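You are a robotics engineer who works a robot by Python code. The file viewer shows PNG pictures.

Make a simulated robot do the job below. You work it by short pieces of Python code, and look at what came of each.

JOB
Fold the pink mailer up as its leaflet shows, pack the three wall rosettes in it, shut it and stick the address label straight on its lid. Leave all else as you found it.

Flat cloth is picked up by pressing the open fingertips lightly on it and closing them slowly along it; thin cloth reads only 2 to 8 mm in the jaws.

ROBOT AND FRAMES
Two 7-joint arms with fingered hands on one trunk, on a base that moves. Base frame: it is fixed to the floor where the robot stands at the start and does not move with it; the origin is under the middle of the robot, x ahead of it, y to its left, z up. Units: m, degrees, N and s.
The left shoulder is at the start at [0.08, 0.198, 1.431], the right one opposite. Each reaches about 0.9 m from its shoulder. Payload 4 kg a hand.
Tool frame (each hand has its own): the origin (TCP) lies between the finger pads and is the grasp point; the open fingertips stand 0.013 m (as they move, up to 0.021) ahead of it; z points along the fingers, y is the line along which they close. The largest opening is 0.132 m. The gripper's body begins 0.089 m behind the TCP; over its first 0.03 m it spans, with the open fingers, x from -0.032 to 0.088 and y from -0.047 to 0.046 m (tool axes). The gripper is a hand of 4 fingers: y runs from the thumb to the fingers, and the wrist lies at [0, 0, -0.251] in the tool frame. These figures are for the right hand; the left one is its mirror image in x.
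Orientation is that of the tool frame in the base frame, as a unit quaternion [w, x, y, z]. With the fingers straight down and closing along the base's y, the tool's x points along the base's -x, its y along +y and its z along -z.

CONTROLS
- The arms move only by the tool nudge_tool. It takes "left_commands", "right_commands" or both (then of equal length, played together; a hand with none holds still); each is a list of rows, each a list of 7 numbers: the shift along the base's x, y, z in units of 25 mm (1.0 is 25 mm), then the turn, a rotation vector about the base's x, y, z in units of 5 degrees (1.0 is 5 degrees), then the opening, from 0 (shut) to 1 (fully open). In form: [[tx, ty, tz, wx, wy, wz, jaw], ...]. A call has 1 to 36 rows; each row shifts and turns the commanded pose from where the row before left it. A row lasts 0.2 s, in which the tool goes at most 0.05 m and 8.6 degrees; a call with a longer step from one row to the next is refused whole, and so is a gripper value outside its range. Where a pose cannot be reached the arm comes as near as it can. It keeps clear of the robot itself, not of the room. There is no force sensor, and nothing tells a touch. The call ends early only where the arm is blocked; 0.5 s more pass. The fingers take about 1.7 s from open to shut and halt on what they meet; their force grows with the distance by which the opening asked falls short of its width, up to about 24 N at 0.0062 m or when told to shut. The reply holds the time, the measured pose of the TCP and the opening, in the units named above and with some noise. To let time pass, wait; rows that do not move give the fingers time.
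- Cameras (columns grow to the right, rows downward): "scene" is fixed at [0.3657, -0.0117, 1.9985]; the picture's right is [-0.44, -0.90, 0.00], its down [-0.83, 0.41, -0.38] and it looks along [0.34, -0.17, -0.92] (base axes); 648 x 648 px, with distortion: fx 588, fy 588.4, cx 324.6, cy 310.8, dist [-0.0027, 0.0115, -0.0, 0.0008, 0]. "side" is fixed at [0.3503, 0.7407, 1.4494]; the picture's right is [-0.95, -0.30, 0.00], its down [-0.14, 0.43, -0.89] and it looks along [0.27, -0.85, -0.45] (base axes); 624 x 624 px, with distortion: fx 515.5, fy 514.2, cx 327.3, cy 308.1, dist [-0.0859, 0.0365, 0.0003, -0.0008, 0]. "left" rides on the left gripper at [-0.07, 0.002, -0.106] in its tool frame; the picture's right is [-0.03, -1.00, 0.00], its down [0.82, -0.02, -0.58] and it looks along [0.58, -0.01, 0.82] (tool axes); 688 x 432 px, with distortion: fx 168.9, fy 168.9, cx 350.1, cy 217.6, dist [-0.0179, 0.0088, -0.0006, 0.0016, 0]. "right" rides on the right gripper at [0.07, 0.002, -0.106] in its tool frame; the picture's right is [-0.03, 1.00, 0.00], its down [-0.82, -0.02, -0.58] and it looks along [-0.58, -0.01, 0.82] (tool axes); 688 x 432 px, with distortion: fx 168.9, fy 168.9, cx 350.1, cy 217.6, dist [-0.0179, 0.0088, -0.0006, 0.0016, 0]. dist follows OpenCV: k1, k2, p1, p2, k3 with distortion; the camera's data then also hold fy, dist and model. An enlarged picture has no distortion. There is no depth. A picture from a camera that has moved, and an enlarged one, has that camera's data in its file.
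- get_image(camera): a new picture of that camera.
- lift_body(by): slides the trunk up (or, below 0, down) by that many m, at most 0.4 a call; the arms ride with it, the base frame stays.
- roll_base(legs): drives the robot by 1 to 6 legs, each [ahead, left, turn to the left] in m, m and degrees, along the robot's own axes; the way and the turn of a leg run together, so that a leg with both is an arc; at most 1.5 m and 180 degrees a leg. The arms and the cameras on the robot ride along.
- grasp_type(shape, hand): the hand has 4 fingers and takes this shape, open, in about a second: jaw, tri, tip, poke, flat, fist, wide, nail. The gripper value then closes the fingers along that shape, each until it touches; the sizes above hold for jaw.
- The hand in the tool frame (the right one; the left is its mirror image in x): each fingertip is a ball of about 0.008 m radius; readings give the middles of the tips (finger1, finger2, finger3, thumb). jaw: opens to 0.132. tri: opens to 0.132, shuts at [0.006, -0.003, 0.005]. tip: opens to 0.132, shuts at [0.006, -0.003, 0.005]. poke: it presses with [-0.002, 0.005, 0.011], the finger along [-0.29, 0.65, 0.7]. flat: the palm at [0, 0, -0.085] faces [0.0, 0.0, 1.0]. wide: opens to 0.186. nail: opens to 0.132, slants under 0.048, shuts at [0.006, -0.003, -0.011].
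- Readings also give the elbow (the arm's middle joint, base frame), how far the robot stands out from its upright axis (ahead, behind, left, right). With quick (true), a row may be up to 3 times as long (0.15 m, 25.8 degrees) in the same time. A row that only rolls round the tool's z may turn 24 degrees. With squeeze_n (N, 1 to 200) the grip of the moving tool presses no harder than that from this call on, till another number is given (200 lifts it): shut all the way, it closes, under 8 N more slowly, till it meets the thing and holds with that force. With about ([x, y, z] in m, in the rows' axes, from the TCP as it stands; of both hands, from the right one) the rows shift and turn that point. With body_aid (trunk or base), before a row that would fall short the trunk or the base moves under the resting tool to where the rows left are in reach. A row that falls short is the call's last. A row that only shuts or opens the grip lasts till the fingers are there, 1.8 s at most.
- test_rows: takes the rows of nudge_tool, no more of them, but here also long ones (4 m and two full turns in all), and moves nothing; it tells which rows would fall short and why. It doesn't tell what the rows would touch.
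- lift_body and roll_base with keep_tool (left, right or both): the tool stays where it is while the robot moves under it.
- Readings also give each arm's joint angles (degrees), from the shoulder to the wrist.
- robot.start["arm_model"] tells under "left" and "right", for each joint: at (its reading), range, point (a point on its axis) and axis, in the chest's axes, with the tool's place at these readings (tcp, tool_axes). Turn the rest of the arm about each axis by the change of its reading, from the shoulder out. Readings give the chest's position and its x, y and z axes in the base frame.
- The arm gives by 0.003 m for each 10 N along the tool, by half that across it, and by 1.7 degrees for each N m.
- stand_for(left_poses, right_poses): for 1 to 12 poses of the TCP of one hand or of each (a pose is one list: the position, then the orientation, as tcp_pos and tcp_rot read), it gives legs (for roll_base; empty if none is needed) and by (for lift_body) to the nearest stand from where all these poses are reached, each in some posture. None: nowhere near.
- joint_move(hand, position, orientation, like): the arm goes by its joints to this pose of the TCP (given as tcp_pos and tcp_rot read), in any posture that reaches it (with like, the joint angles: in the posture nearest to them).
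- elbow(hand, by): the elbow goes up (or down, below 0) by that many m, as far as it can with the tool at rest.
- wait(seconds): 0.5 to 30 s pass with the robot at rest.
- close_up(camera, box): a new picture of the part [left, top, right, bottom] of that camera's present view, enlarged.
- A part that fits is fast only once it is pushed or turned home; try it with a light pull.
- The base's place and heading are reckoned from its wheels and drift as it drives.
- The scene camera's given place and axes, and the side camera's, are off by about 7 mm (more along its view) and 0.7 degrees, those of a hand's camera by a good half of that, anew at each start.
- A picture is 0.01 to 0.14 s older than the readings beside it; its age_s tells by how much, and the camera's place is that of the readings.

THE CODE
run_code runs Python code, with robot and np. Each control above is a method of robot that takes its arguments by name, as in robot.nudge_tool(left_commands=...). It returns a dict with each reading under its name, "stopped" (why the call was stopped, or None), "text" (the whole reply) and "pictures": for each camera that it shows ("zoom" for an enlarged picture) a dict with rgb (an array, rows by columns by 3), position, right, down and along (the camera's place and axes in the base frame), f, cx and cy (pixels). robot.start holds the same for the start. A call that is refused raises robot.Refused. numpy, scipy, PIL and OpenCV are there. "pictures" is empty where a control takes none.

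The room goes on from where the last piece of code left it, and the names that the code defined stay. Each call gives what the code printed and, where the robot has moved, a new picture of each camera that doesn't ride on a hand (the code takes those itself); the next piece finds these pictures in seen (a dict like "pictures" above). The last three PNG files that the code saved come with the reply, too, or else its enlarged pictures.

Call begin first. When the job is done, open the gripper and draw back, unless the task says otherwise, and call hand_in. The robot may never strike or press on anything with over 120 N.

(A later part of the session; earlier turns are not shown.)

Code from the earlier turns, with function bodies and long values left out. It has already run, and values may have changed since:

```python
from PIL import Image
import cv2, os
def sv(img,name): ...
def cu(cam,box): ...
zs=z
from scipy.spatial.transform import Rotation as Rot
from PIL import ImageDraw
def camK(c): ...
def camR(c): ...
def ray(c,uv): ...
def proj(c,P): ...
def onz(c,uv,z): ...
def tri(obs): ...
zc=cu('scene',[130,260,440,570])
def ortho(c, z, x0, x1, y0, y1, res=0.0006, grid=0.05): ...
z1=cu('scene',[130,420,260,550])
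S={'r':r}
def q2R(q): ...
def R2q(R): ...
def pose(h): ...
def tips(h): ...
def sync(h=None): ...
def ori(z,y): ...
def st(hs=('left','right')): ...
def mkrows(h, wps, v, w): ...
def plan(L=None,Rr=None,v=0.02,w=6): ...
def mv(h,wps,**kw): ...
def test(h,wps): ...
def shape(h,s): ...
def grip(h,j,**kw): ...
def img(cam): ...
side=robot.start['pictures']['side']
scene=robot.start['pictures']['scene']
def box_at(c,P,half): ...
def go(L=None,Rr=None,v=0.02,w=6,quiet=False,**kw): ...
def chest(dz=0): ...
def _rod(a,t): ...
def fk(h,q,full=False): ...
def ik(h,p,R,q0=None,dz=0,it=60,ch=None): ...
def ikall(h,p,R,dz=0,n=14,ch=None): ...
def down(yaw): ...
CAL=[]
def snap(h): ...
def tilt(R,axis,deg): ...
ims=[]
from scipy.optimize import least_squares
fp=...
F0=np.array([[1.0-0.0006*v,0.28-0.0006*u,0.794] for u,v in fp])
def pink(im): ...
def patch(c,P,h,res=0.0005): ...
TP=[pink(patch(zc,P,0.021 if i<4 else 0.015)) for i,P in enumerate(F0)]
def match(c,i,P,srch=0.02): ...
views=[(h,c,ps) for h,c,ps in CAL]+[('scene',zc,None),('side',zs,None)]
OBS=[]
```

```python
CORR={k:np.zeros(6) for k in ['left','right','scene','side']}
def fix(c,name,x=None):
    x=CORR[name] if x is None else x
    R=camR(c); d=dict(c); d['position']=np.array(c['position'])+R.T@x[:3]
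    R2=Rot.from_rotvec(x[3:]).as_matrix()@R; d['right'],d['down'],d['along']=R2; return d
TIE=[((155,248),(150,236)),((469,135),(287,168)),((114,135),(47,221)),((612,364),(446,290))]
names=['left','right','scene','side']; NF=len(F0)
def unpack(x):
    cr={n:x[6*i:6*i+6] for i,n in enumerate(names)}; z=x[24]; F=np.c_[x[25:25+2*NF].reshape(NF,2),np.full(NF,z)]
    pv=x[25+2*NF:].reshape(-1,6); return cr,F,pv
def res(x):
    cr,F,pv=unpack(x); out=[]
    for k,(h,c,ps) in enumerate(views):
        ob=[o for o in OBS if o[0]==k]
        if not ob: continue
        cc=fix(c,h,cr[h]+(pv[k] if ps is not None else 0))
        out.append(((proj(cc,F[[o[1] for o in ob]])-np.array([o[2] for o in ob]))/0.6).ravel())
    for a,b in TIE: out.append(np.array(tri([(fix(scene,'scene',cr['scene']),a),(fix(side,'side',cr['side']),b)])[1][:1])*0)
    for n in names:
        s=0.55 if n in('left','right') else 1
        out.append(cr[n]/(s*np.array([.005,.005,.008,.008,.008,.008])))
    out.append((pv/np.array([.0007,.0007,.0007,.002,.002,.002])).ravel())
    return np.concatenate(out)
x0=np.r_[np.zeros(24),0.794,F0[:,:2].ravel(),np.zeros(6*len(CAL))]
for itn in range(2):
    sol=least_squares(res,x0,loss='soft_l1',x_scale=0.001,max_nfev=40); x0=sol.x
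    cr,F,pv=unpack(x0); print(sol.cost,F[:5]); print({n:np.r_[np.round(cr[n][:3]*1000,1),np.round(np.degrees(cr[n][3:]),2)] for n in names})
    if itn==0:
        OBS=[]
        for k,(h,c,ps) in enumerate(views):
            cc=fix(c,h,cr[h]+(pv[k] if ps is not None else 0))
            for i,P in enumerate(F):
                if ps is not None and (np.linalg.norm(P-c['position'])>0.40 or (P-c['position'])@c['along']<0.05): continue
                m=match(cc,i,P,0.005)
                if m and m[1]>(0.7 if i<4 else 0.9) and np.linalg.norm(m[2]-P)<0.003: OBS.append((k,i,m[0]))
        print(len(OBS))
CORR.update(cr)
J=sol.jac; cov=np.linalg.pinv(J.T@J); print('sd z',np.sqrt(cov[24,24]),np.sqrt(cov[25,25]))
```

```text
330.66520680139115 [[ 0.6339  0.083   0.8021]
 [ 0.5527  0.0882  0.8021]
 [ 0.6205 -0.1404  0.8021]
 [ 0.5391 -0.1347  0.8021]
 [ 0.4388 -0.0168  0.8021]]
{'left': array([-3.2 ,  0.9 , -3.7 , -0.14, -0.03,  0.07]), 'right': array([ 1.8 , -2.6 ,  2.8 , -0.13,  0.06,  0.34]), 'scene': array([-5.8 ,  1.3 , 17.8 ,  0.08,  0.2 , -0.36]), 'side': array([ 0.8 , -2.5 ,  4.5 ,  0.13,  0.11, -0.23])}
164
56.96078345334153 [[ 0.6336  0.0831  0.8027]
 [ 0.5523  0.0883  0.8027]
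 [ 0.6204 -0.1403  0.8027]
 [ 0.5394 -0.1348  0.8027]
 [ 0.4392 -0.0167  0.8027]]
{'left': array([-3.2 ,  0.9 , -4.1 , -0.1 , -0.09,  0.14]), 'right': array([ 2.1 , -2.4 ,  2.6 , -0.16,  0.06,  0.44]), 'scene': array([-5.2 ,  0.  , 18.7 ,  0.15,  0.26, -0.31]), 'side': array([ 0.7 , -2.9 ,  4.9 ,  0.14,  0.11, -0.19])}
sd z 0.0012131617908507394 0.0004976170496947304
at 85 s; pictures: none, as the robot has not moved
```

```python
def cu(cam,box): return fix(robot.close_up(camera=cam,box=[int(b) for b in box])['pictures']['zoom'],cam)
def img(cam): return fix(robot.get_image(camera=cam)['pictures'][cam],cam)
SC=fix(scene,'scene'); SD=fix(side,'side'); ZC=fix(zc,'scene')
def look(cam,P,half): return cu(cam,box_at(SC if cam=='scene' else SD,P,half))
def mark(c,P,col=(255,0,0),r=3,im=None):
    im=Image.fromarray(c['rgb'] if im is None else im);d=ImageDraw.Draw(im)
    for u,v in proj(c,P): d.ellipse([u-r,v-r,u+r,v+r],outline=col)
    return np.array(im)
ctr=F[:4].mean(0); dy=(F[0]+F[1]-F[2]-F[3]); yaw=np.degrees(np.arctan2(-dy[0],dy[1])); print(ctr,yaw)
BOX={'o':np.array([ctr[0],ctr[1],0.800]),'R':Rot.from_euler('z',yaw,degrees=True)}
def W(p): return BOX['o']+BOX['R'].apply(p)
def WR(R): return BOX['R']*R
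def B(p): return BOX['R'].inv().apply(np.array(p)-BOX['o'])
def inbox(c):
    d=dict(c); d['position']=B(c['position'])
    for k in ['right','down','along']: d[k]=BOX['R'].inv().apply(c[k])
    return d
sv(ortho(inbox(ZC),0.0027,-0.18,0.40,-0.30,0.30,res=0.0005,grid=0.02),'a.png')
ims=[]
for h in ['left','right']:
    for cam in ['scene','side']:
        z=look(cam,pose(h)[0],70); ims.append(cv2.resize(mark(z,tips(h)),(600,600)))
sv(np.vstack([np.hstack(ims[:2]),np.hstack(ims[2:])]),'b.png')
```

```text
[ 0.5864 -0.0259  0.8027] -3.3381986819801965
at 85 s; pictures: a.png, b.png
```

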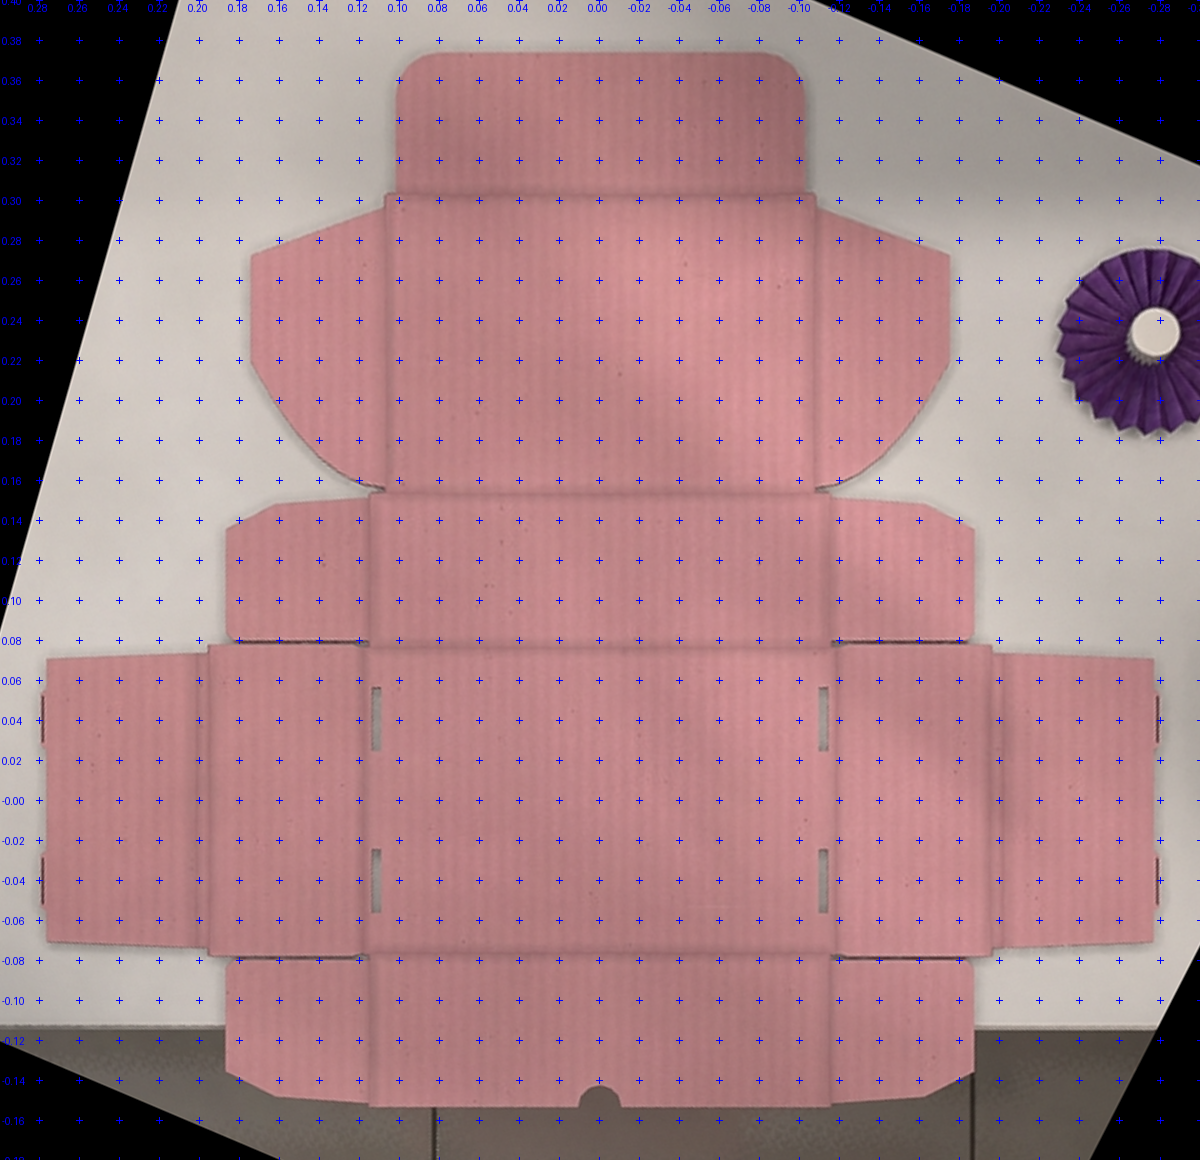

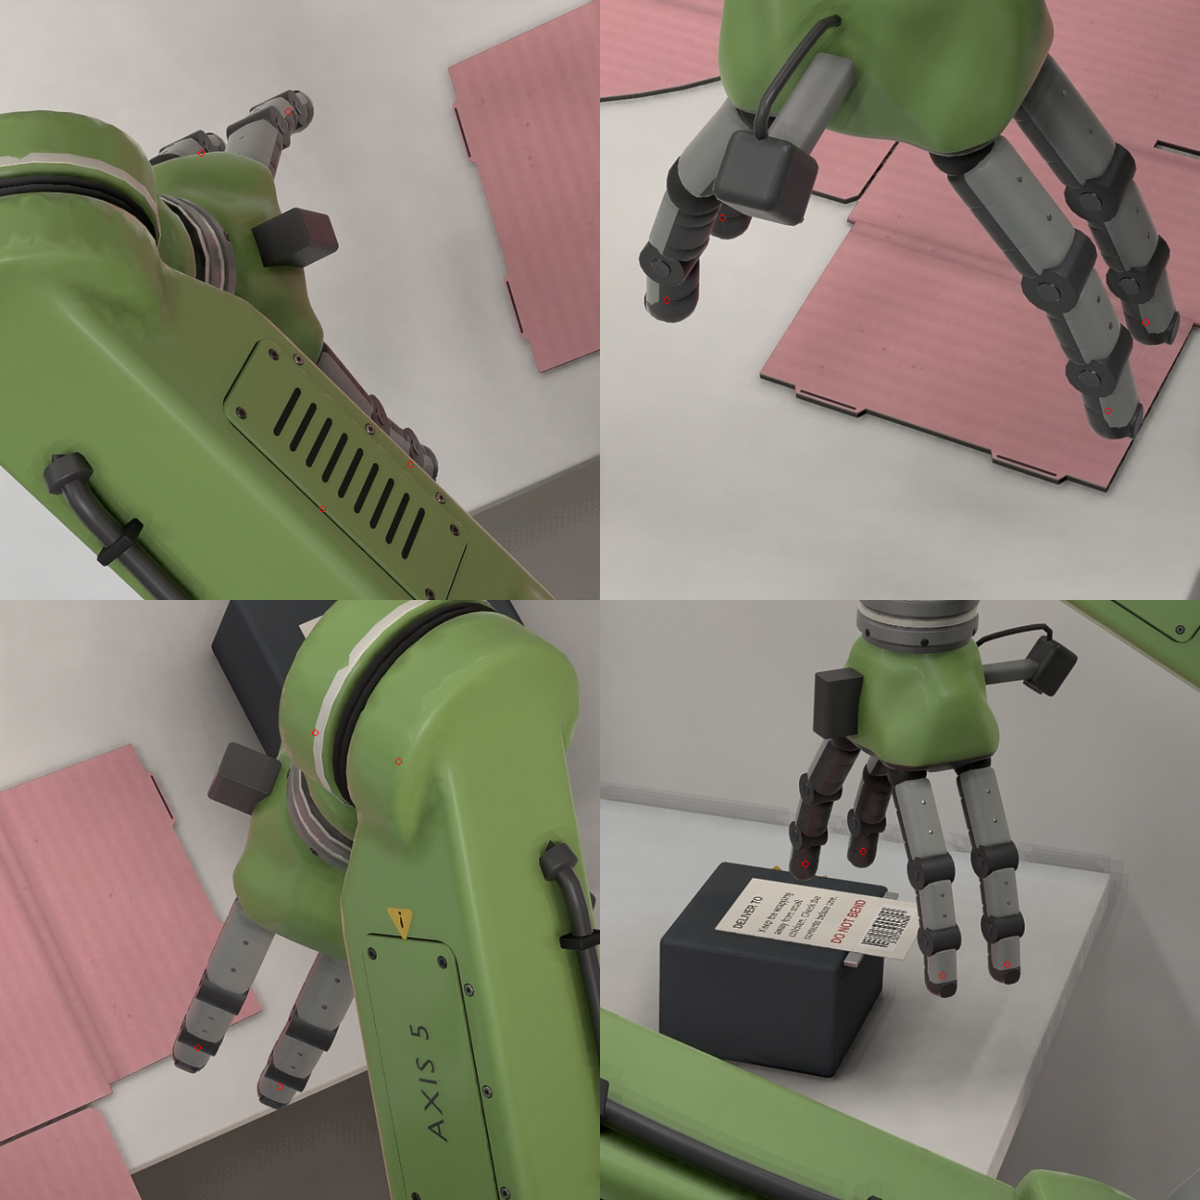

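```python
def gb(h,wps,**kw):
    return mv(h,[(None if w[0] is None else W(w[0]),None if w[1] is None else WR(w[1]),w[2] if len(w)>2 else None) for w in wps],**kw)
def avg(h,n=3):
    ps=[];ts=[]
    for i in range(n):
        S['r']=robot.wait(seconds=0.5); ps.append(pose(h)[0]); ts.append(np.array(S['r'][h+'_fingertips']))
    return np.mean(ps,0),np.mean(ts,0)
gb('left',[([0.04,0.06,0.10],down(90),0),([0.04,0.06,0.03],None,0)],v=0.02)
for z in [0.022,0.019,0.017,0.016,0.015,0.014,0.013]:
    gb('left',[([0.04,0.06,z],None)],quiet=True); p,t=avg('left',2)
    print(z,B(p),t[:,2].mean().round(4),np.abs(t[:,1]).mean().round(4))
    if B(p)[2]-z+0.005-t[:,2].mean()>0.003: break
sv(look('side',W([0.04,0.06,0.02]),60)['rgb'],'a.png')
```

```text
left p [0.6316 0.0296 0.829 ] err mm [ 1.7 -2.  -1. ] rot err [ 0.3 -0.2 -0.2] w 0.0001 jaw q [-17.2, 10.7, 12.0, 80.6, 132.8, 129.8, -30.1]
0.022 [0.0412 0.0586 0.0205] 0.0043 0.0049
0.019 [0.0401 0.0593 0.0175] 0.0043 0.0049
0.017 [0.0413 0.0587 0.0174] 0.0043 0.0049
0.016 [0.0414 0.0586 0.0173] 0.0043 0.0049
0.015 [0.0414 0.0586 0.0172] 0.0043 0.0049
0.014 [0.0414 0.0586 0.0172] 0.0043 0.0049
at 98 s; pictures: scene, side, a.png
```

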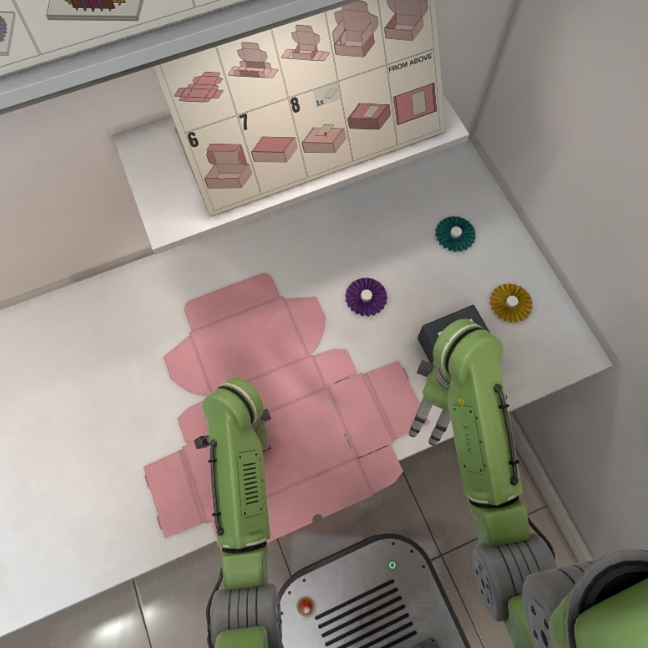

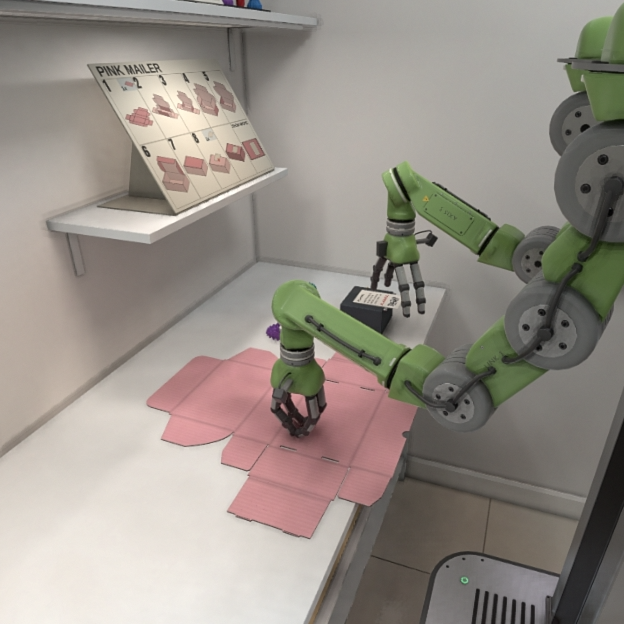

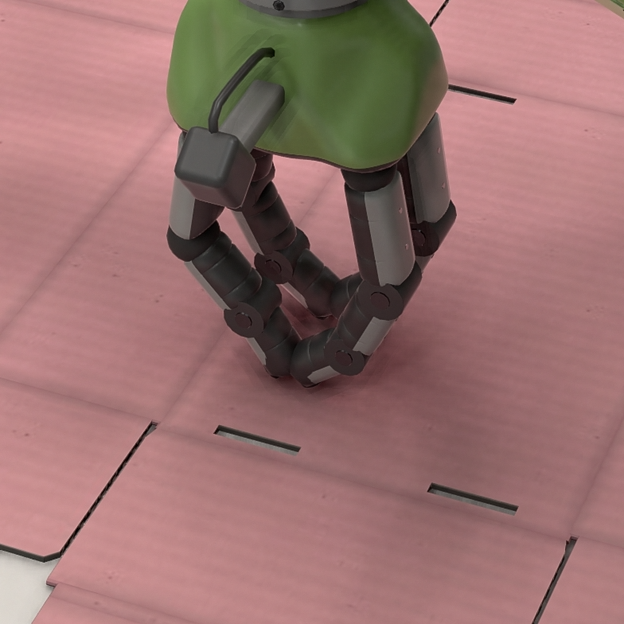

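```python
gb('left',[([0.04,0.06,0.015],None)])
def tcp_for(tip,R,j,s=1,zt=0.005): return np.array(tip)-R.apply([0,s*(0.066*j+0.007),zt])
def fw_pose(th,a,y=-0.075,rho=0.058,j=0.4,off=0.010):
    t=np.radians(th); d=np.array([-np.cos(t),0,np.sin(t)]); n=np.array([-np.sin(t),0,-np.cos(t)])
    R=tilt(down(90),'y',-a); return (tcp_for(np.array([-0.0765,y,0.002])+rho*d+off*n,R,j),R,j)
def testb(h,wps):
    t=test(h,[(None if w[0] is None else W(w[0]),None if w[1] is None else WR(w[1]),None) for w in wps]); return t.split('\n')[0]
p0,R0,_=fw_pose(0,50,off=0.018); print(R0.apply([0,0,1]),p0)
pre=[(p0+[-0.045,-0.05,0.10],R0,0.4),(p0+[-0.045,0,0],R0,0.4),(p0,R0,0.4)]
arc=[fw_pose(t,50-t*0.35) for t in range(10,131,20)]
print(testb('right',pre+arc))
```

```text
left p [0.6312 0.0302 0.8172] err mm [ 1.3 -1.4  2.2] rot err [-0.  -0.2 -0.3] w 0.0001 jaw q [-17.0, 11.2, 10.4, 81.1, 134.0, 128.3, -29.4]
[ 0.766  -0.     -0.6428] [-0.1169 -0.075   0.0128]
every row is in reach
at 98 s; pictures: scene, side
```

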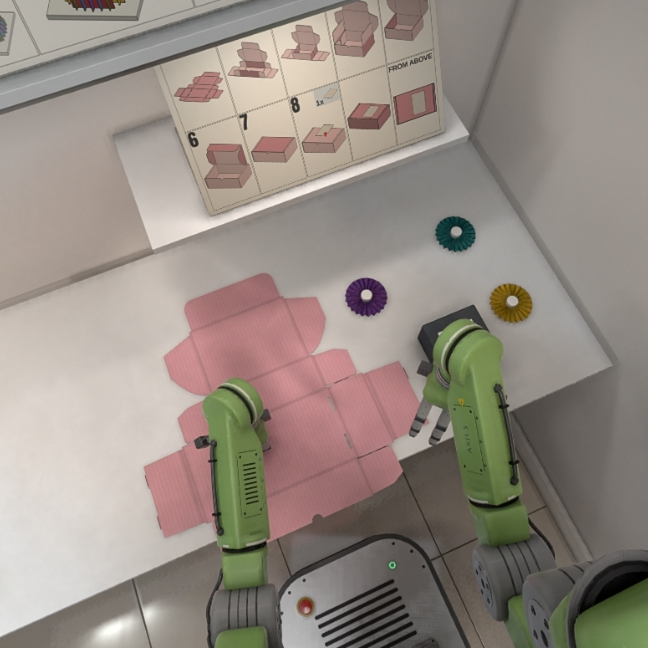

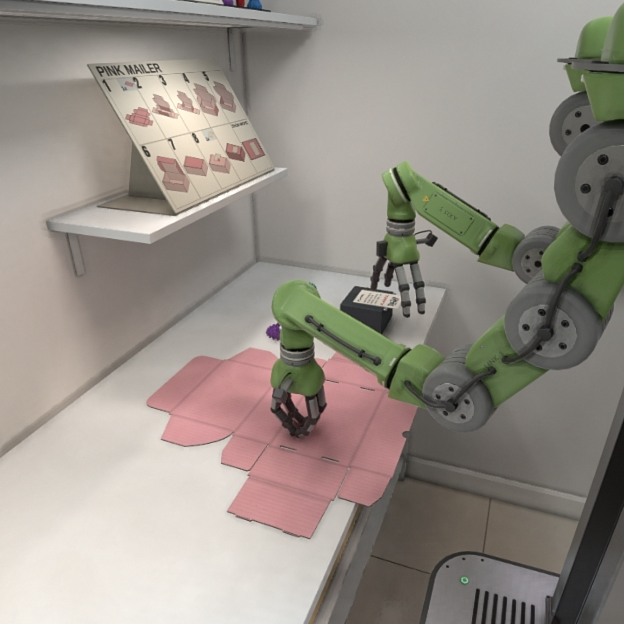

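```python
gb('right',pre[:1],v=0.025,w=6)
gb('right',pre[1:2],v=0.015)
print(B(tips('right')))
a=look('side',W([-0.13,-0.07,0.02]),70); b=look('scene',W([-0.13,-0.07,0.02]),70)
sv(np.hstack([cv2.resize(a['rgb'],(640,640)),cv2.resize(b['rgb'],(640,640))]),'a.png'); sv(img('right')['rgb'],'b.png')
```

```text
right p [ 0.4138 -0.1409  0.9127] err mm [-3.8  0.4 -0.1] rot err [-0.1 -0.  -0.3] w 0.052 jaw q [-79.2, -57.5, 19.6, 130.8, 99.2, 101.4, 49.7]
right p [ 0.4174 -0.0892  0.8111] err mm [-3.1  2.2 -1.7] rot err [-0.3 -0.  -0.3] w 0.052 jaw q [-82.9, -41.5, 13.8, 110.2, 100.1, 96.2, 62.3]
[[-0.1835 -0.0916 -0.018 ]
 [-0.1826 -0.0554 -0.0186]
 [-0.1393 -0.0548  0.0332]
 [-0.1396 -0.091   0.0332]]
at 104 s; pictures: scene, side, a.png, b.png
```

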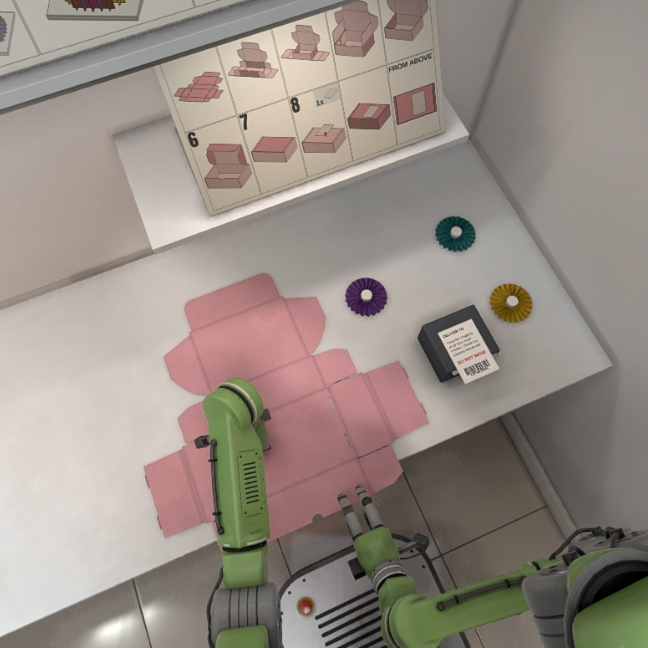

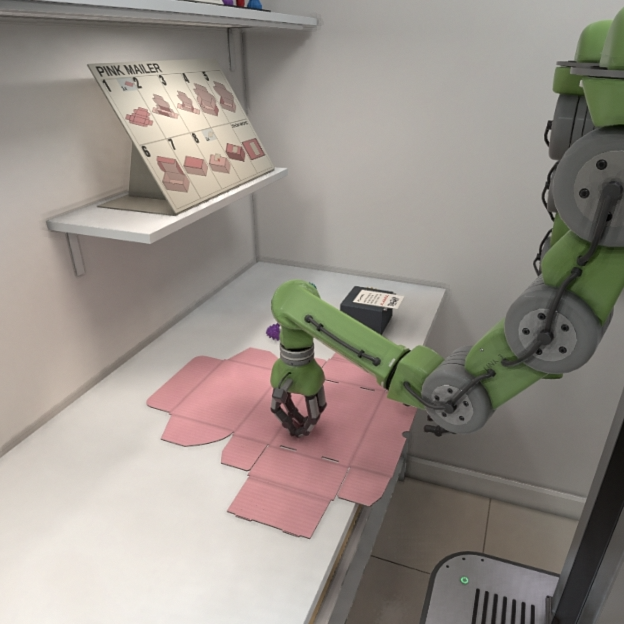

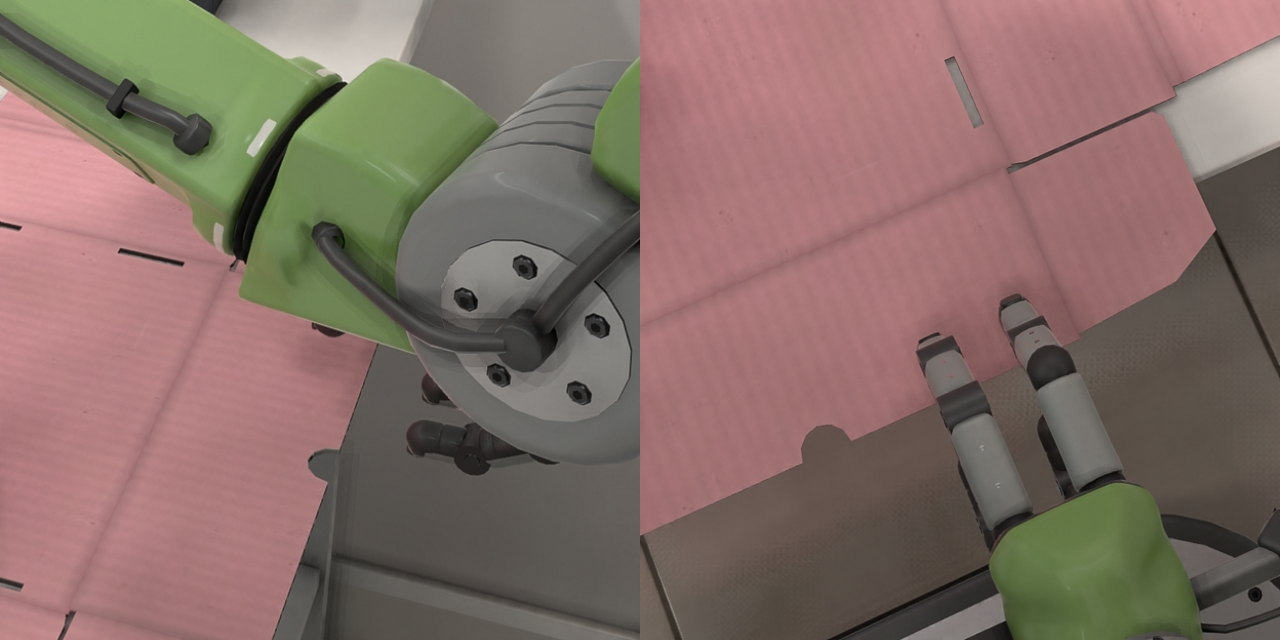

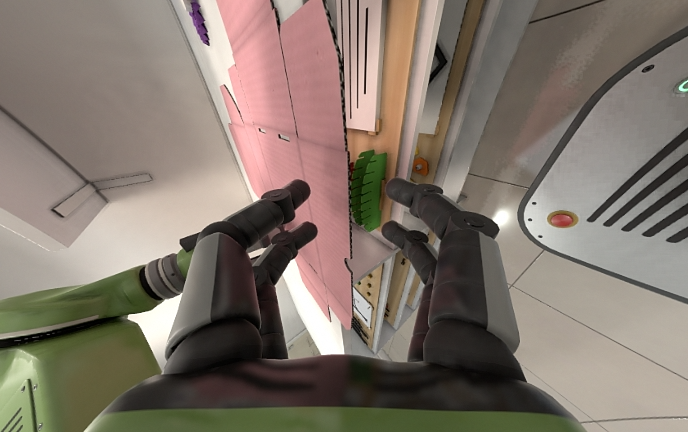

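```python
# wire model of the blank, box frame
def T_(axis,pt,deg):
    R=_rod(np.array(axis,float),np.radians(deg));T=np.eye(4);T[:3,:3]=R;T[:3,3]=np.array(pt)-R@np.array(pt);return T
ZT=0.0027
def model(a):
    g=lambda k:a.get(k,0.0); P={}
    def add(n,T,pts): P[n]=np.array([(T@np.array([x,y,ZT,1]))[:3] for x,y in pts])
    I=np.eye(4); add('base',I,[(-.0765,-.1185),(.0765,-.1185),(.0765,.1185),(-.0765,.1185)])
    Tf=T_([0,1,0],[-.0765,0,ZT-.001],g('f')); Tb=T_([0,-1,0],[.0765,0,ZT-.001],g('b'))
    add('f',Tf,[(-.0765,-.115),(-.153,-.115),(-.153,.115),(-.0765,.115)]); add('b',Tb,[(.0765,-.115),(.154,-.115),(.154,.115),(.0765,.115)])
    Tl=Tb@T_([0,-1,0],[.154,0,ZT-.001],g('l')); add('l',Tl,[(.154,-.107),(.302,-.107),(.302,.107),(.154,.107)])
    Tt=Tl@T_([0,-1,0],[.302,0,ZT-.001],g('t')); add('t',Tt,[(.302,-.102),(.355,-.102),(.368,-.097),(.374,-.083),(.374,.083),(.368,.097),(.355,.102),(.302,.102)])
    for s,n in [(1,'L'),(-1,'R')]:
        for T,k,sx in [(Tf,'ef',-1),(Tb,'eb',1)]:
            add(k+n,T@T_([s,0,0],[0,s*.115,ZT-.001],g(k+n)),[(sx*x,s*y) for x,y in [(.080,.115),(.080,.183),(.084,.187),(.136,.187),(.148,.162),(.1515,.115)]])
        add('w'+n,Tl@T_([s,0,0],[0,s*.107,ZT-.001],g('w'+n)),[(x,s*y) for x,y in [(.156,.107),(.161,.125),(.175,.143),(.195,.159),(.22,.175),(.273,.175),(.296,.107)]])
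        To=T_([s,0,0],[0,s*.1185,ZT-.001],g('o'+n)); add('o'+n,To,[(-.078,s*.1185),(-.078,s*.1955),(.078,s*.1955),(.078,s*.1185)])
        Ti=To@T_([s,0,0],[0,s*.1955,ZT-.001],g('i'+n)/2)@T_([s,0,0],[0,s*.2015,ZT-.001],g('i'+n)/2); add('i'+n,Ti,[(-.0735,s*.2015),(-.0705,s*.277),(.0705,s*.277),(.0735,s*.2015)])
    return P
def wire(c,a,only=None,im=None,col=(0,255,0)):
    im=Image.fromarray(c['rgb'] if im is None else im);d=ImageDraw.Draw(im)
    for n,p in model(a).items():
        if only and n not in only: continue
        q=np.vstack([p,p[:1]]); q=np.vstack([np.linspace(q[i],q[i+1],6) for i in range(len(p))]); w=W(q)
        if ((w-c['position'])@c['along']).min()<0.02: continue
        d.line([tuple(x) for x in proj(c,w)],fill=col)
    return np.array(im)
def two(P,h1=80,h2=90,a=None,name='a.png',only=None):
    global z1,z2
    z1=look('scene',W(P),h1); z2=look('side',W(P),h2)
    ims=[wire(z,a,only) if a is not None else z['rgb'] for z in (z1,z2)]
    ims[1]=np.vstack([ims[1],np.zeros((24,624,3),np.uint8)]); sv(np.hstack(ims),name)
gb('right',[(p0,R0,0.4)]+[fw_pose(t,50-t*0.35) for t in range(10,91,10)],v=0.006,w=3)
two([-0.08,0,0.03],120,130,{'f':90},'a.png',only=['f','efL','efR','base'])
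gb('right',[fw_pose(t,50-t*0.35) for t in range(80,29,-10)],v=0.006,w=3)
two([-0.08,0,0.03],120,130,{'f':60},'b.png',only=['f','efL','efR','base']); sv(img('right')['rgb'],'c.png')
```

```text
right p [ 0.5208 -0.0984  0.8743] err mm [-5.  -0.9 -1. ] rot err [-0.1  0.2  0.5] w 0.0524 jaw q [-30.0, -29.9, 37.6, 104.2, 131.0, 118.1, -12.3]
right p [ 0.4723 -0.0933  0.8483] err mm [-0.8  1.1  0.9] rot err [ 0.1  0.1 -0.2] w 0.0517 jaw q [-52.9, -41.4, 21.3, 116.4, 122.6, 86.6, 31.2]
at 113 s; pictures: scene, side, a.png, b.png, c.png
```

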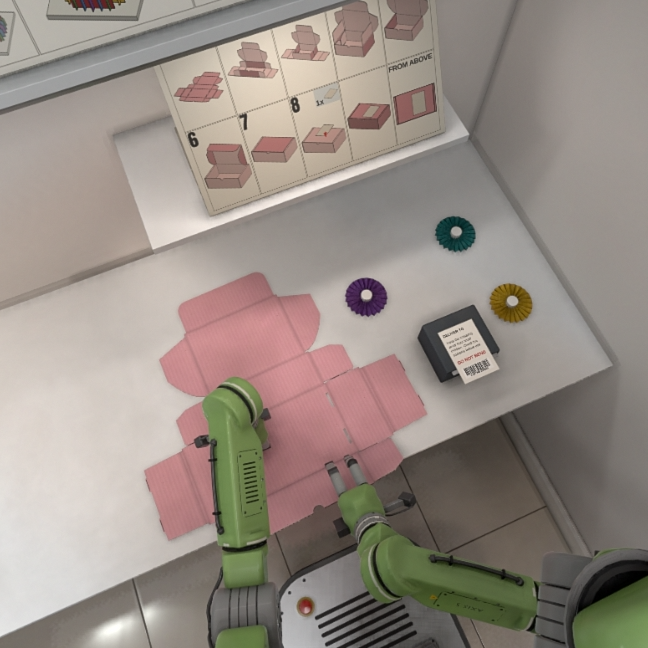

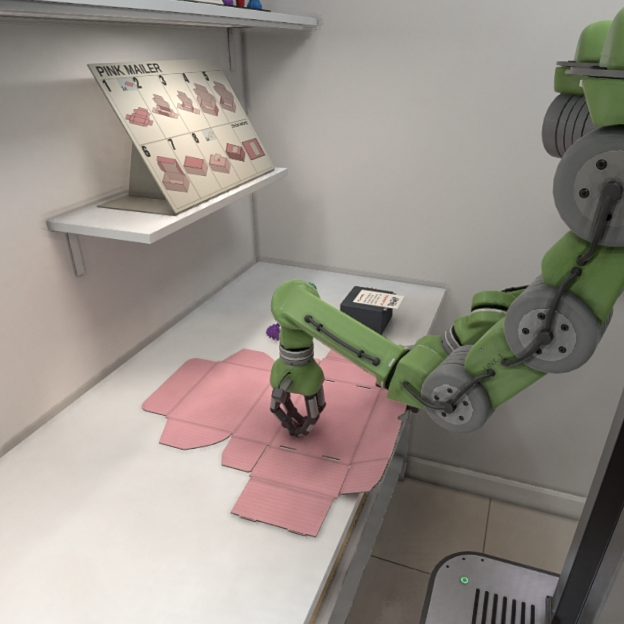

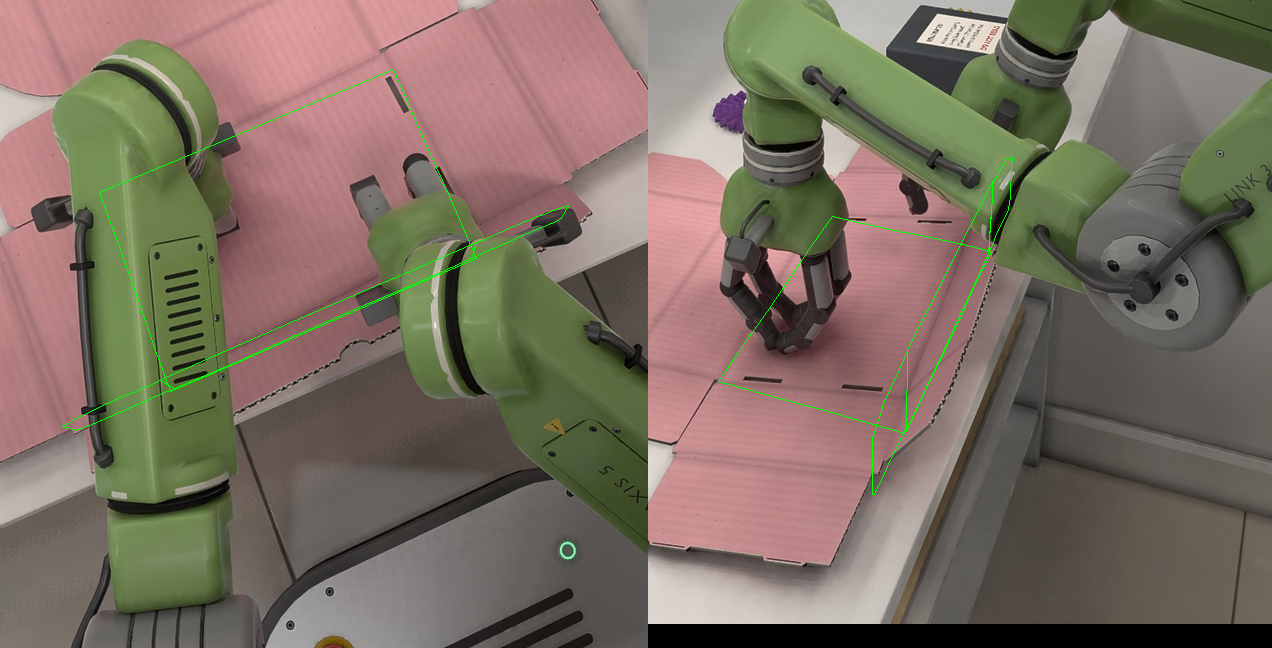

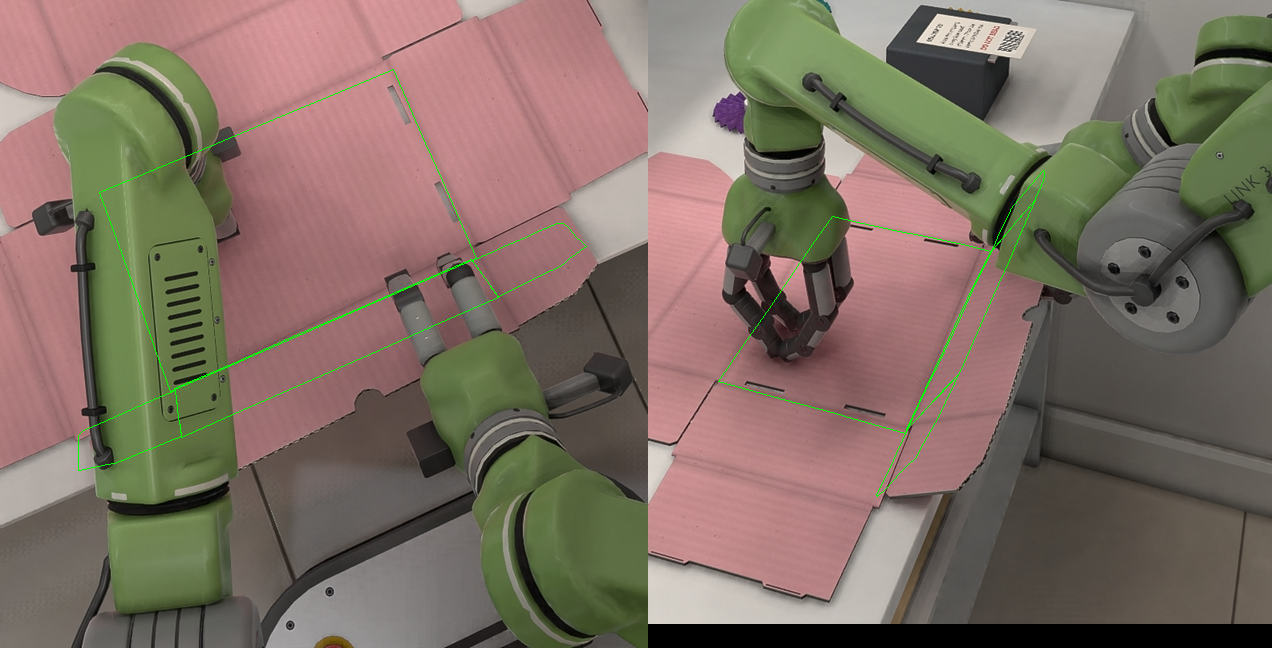

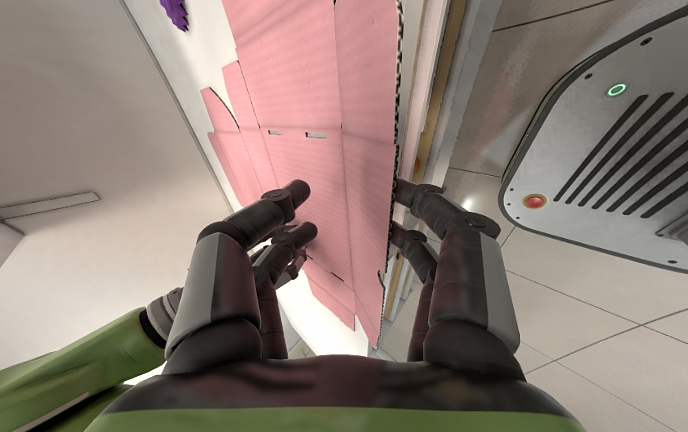

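```python
gb('right',[fw_pose(t,50-t*0.35) for t in (20,10)]+[(p0,R0,0.4),pre[1]],v=0.01,w=4)
gb('left',[([0.04,0.06,0.06],None),([0.0,0.25,0.10],None)])
BOX0=dict(BOX); ZCb=inbox(ZC); FB=B(F); FB[:,2]=ZT
TPB=[pink(patch(ZCb,P,0.021 if i<4 else 0.015)) for i,P in enumerate(FB)]
def reg(idx=(0,1,2,3,5,6,7,8,9,10),srch=0.025,cam='scene',show=True):
    z=look(cam,W([0.05,0,0]),170)
    for it in range(2):
        c=inbox(z); A=[];Q=[]
        for i in idx:
            h=0.021 if i<4 else 0.015; s=srch if it==0 else 0.005
            m=cv2.matchTemplate(pink(patch(c,FB[i],h+s)),TPB[i],cv2.TM_CCOEFF_NORMED); _,mx,_,(u,v)=cv2.minMaxLoc(m); n=(m.shape[0]-1)/2
            if mx>(0.7 if i<4 else 0.88): A.append(FB[i,:2]); Q.append(FB[i,:2]+np.array([-(v-n),-(u-n)])*0.0005)
        A=np.array(A);Q=np.array(Q)
        f=lambda x:(A@np.array([[np.cos(x[2]),np.sin(x[2])],[-np.sin(x[2]),np.cos(x[2])]])+x[:2]-Q).ravel()
        s=least_squares(f,[0,0,0],loss='cauchy',f_scale=0.001)
        BOX['o']=W([s.x[0],s.x[1],0]); BOX['R']=BOX['R']*Rot.from_euler('z',s.x[2])
    print('box',BOX['o'],np.degrees(BOX['R'].as_rotvec()[2]).round(2),'n',len(A),'res mm',np.round(np.linalg.norm(s.fun.reshape(-1,2),axis=1)*1000,1))
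reg()
two([-0.08,0,0.03],130,130,{'f':15},'b.png'); sv(img('right')['rgb'],'c.png')
```

```text
right p [ 0.4188 -0.0898  0.8111] err mm [-1.7  1.6 -1.7] rot err [ 0.  -0.  -0.1] w 0.053 jaw q [-82.8, -41.9, 13.8, 110.4, 100.3, 95.8, 62.7]
left p [0.6004 0.2242 0.9005] err mm [-0.6  0.6  0.5] rot err [ 0.1  0.1 -0.1] w 0.0001 jaw q [9.8, -11.0, 43.5, 82.2, 115.3, 153.2, -74.9]
box [ 0.5913 -0.028   0.8   ] -0.82 n 8 res mm [0.1 0.1 0.3 0.2 0.1 0.1 0.2 0.2]
at 118 s; pictures: scene, side, b.png, c.png
```

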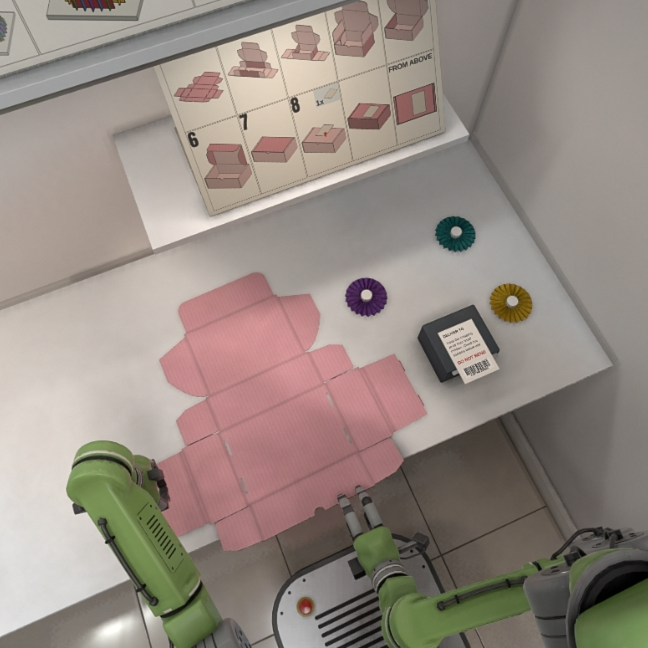

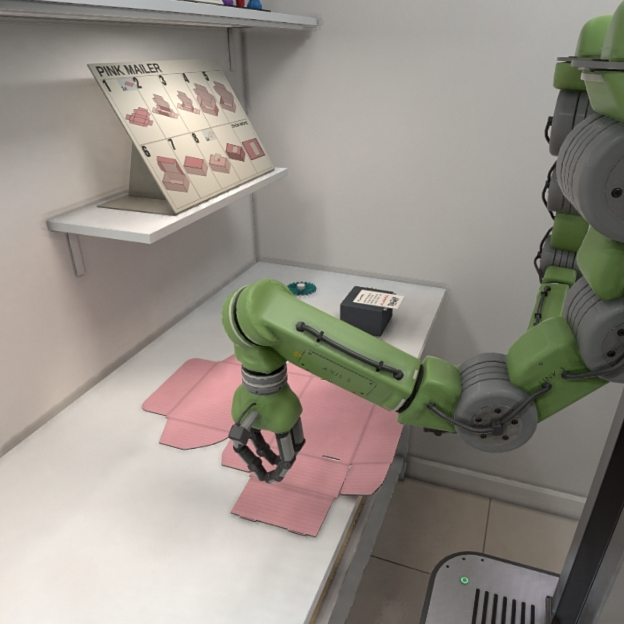

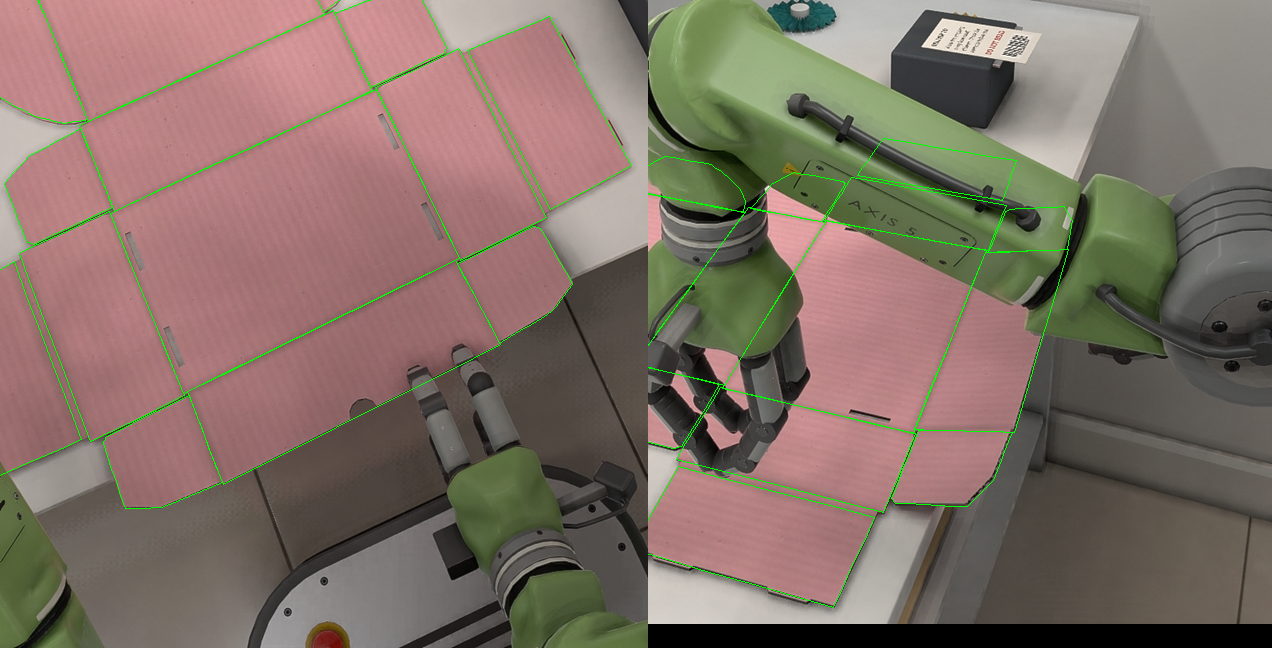

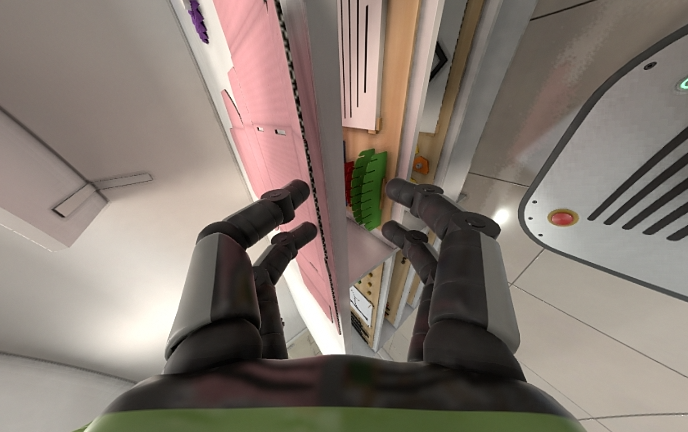

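```python
gb('right',[([-0.20,-0.10,0.03],None)],quiet=True)
gb('left',[([0.015,0.03,0.08],down(0),1.0)],v=0.02,w=6)
gb('left',[([0.015,0.03,0.022],None)],v=0.01)
for z in [0.017,0.014,0.011]:
    gb('left',[([0.015,0.03,z],None)],quiet=True); print(z,B(pose('left')[0]),np.array(S['r']['left_fingertips']).ravel())
def fw2(th,a,y=-0.035,rho=0.06,j=0.5,off=0.011):
    t=np.radians(th); d=np.array([-np.cos(t),0,np.sin(t)]); n=np.array([-np.sin(t),0,-np.cos(t)])
    R=tilt(down(0),'y',-a); return (np.array([-0.0765,y,0.002])+rho*d+off*n-R.apply([-0.018,0,0.005]),R,j)
aa=lambda t:min(55,165-t)
p0,R0,_=fw2(10,55,off=0.014)
pre=[(p0+[-0.045,-0.02,0],R0,0.5),(p0,R0,0.5)]
print(testb('right',pre+[fw2(t,aa(t)) for t in range(20,141,20)]))
```

```text
left p [ 0.6074 -0.0003  0.8803] err mm [ 0.6 -2.1  0.3] rot err [-0.1  0.  -0.1] w 0.1125 jaw q [-22.0, -5.1, 46.3, 67.1, 127.2, 138.5, -118.7]
left p [0.6072 0.0014 0.8224] err mm [ 0.4 -0.4  0.4] rot err [-0.1  0.   0. ] w 0.1313 jaw q [-21.7, -2.5, 37.0, 67.3, 135.0, 127.1, -111.1]
0.017 [0.0157 0.0275 0.0169] [-0.0179  0.074   0.0059  0.0184  0.0742  0.0049  0.0187 -0.0743  0.0062 -0.0195 -0.0738  0.0049]
0.014 [0.014  0.0291 0.0154] [-0.0179  0.074   0.0059  0.0184  0.0742  0.0049  0.018  -0.0747  0.0055 -0.0195 -0.0738  0.0049]
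0.011 [0.0142 0.0282 0.0145] [-0.0187  0.0751  0.0046  0.0184  0.0748  0.0045  0.018  -0.0747  0.0055 -0.0195 -0.0738  0.0049]
every row is in reach
at 127 s; pictures: scene, side
```

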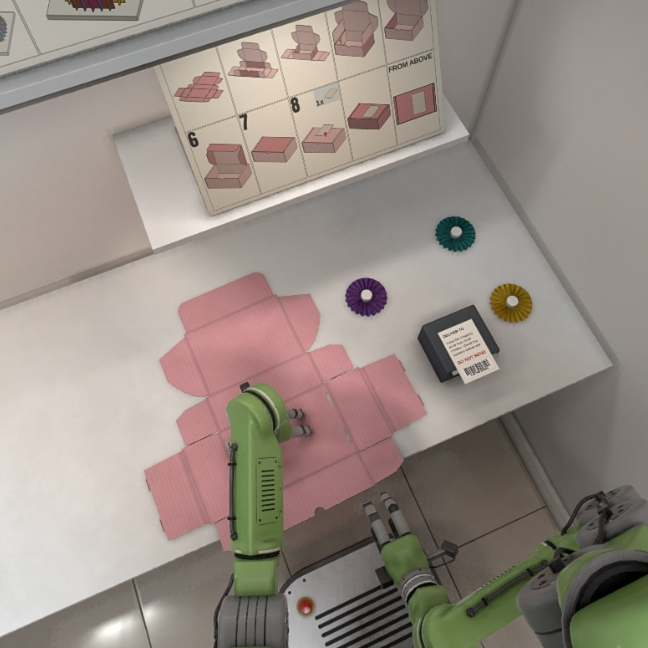

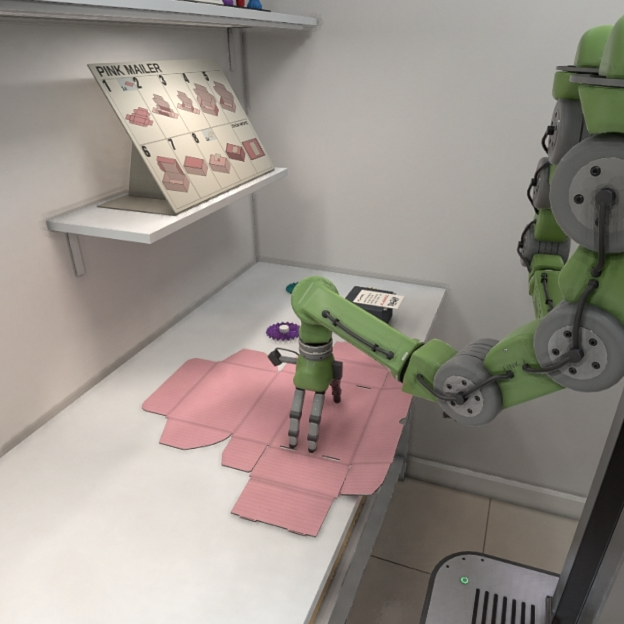

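```python
gb('left',[([0.015,0.03,0.008],None)])
gb('right',[([-0.205,-0.08,0.01],R0,0.5)],w=6)
gb('right',pre,v=0.008)
gb('right',[fw2(t,aa(t)) for t in range(20,91,10)],v=0.006,w=3); st(['left'])
two([-0.05,0,0.03],120,130,{'f':90},'a.png',only=['f','efL','efR','base'])
gb('right',[fw2(t,aa(t)) for t in range(80,29,-10)],v=0.008,w=3)
two([-0.05,0,0.03],120,130,{'f':50},'b.png',only=['f','efL','efR','base']); sv(img('right')['rgb'],'c.png')
```

```text
left p [0.6073 0.0002 0.8142] err mm [ 0.5 -1.6  6.2] rot err [-0.1 -0.5  0. ] w 0.1309 jaw q [-21.8, -2.0, 35.4, 67.1, 136.4, 124.5, -109.4]
right p [ 0.3829 -0.1052  0.8093] err mm [-2.3 -0.2 -0.7] rot err [ 0.1  0.3 -0.3] w 0.0651 jaw q [-104.2, -39.1, 2.4, 116.3, 88.9, 114.8, 157.6]
right p [ 0.4368 -0.0612  0.7861] err mm [-1.6 -0.4 -0.7] rot err [-0.1  0.3 -0.3] w 0.0654 jaw q [-81.9, -30.0, 1.6, 108.1, 97.4, 90.3, 156.0]
right p [ 0.4853 -0.0612  0.8512] err mm [-3.6  0.3  1.1] rot err [-0.1  0.2  0. ] w 0.0653 jaw q [-66.0, -32.3, 6.9, 117.0, 105.0, 82.7, 138.9]
left p [0.6072 0.0005 0.8137] err mm [ 0.4 -1.3  5.7] rot err [-0.  -0.3  0.3] w 0.1316 jaw q [-21.8, -2.0, 35.5, 67.1, 136.2, 124.6, -109.4]
right p [ 0.4405 -0.0591  0.8103] err mm [-2.   1.7 -0.3] rot err [0.  0.2 0.1] w 0.0658 jaw q [-80.5, -32.0, 3.8, 111.9, 97.5, 91.6, 151.2]
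at 140 s; pictures: scene, side, a.png, b.png, c.png
```

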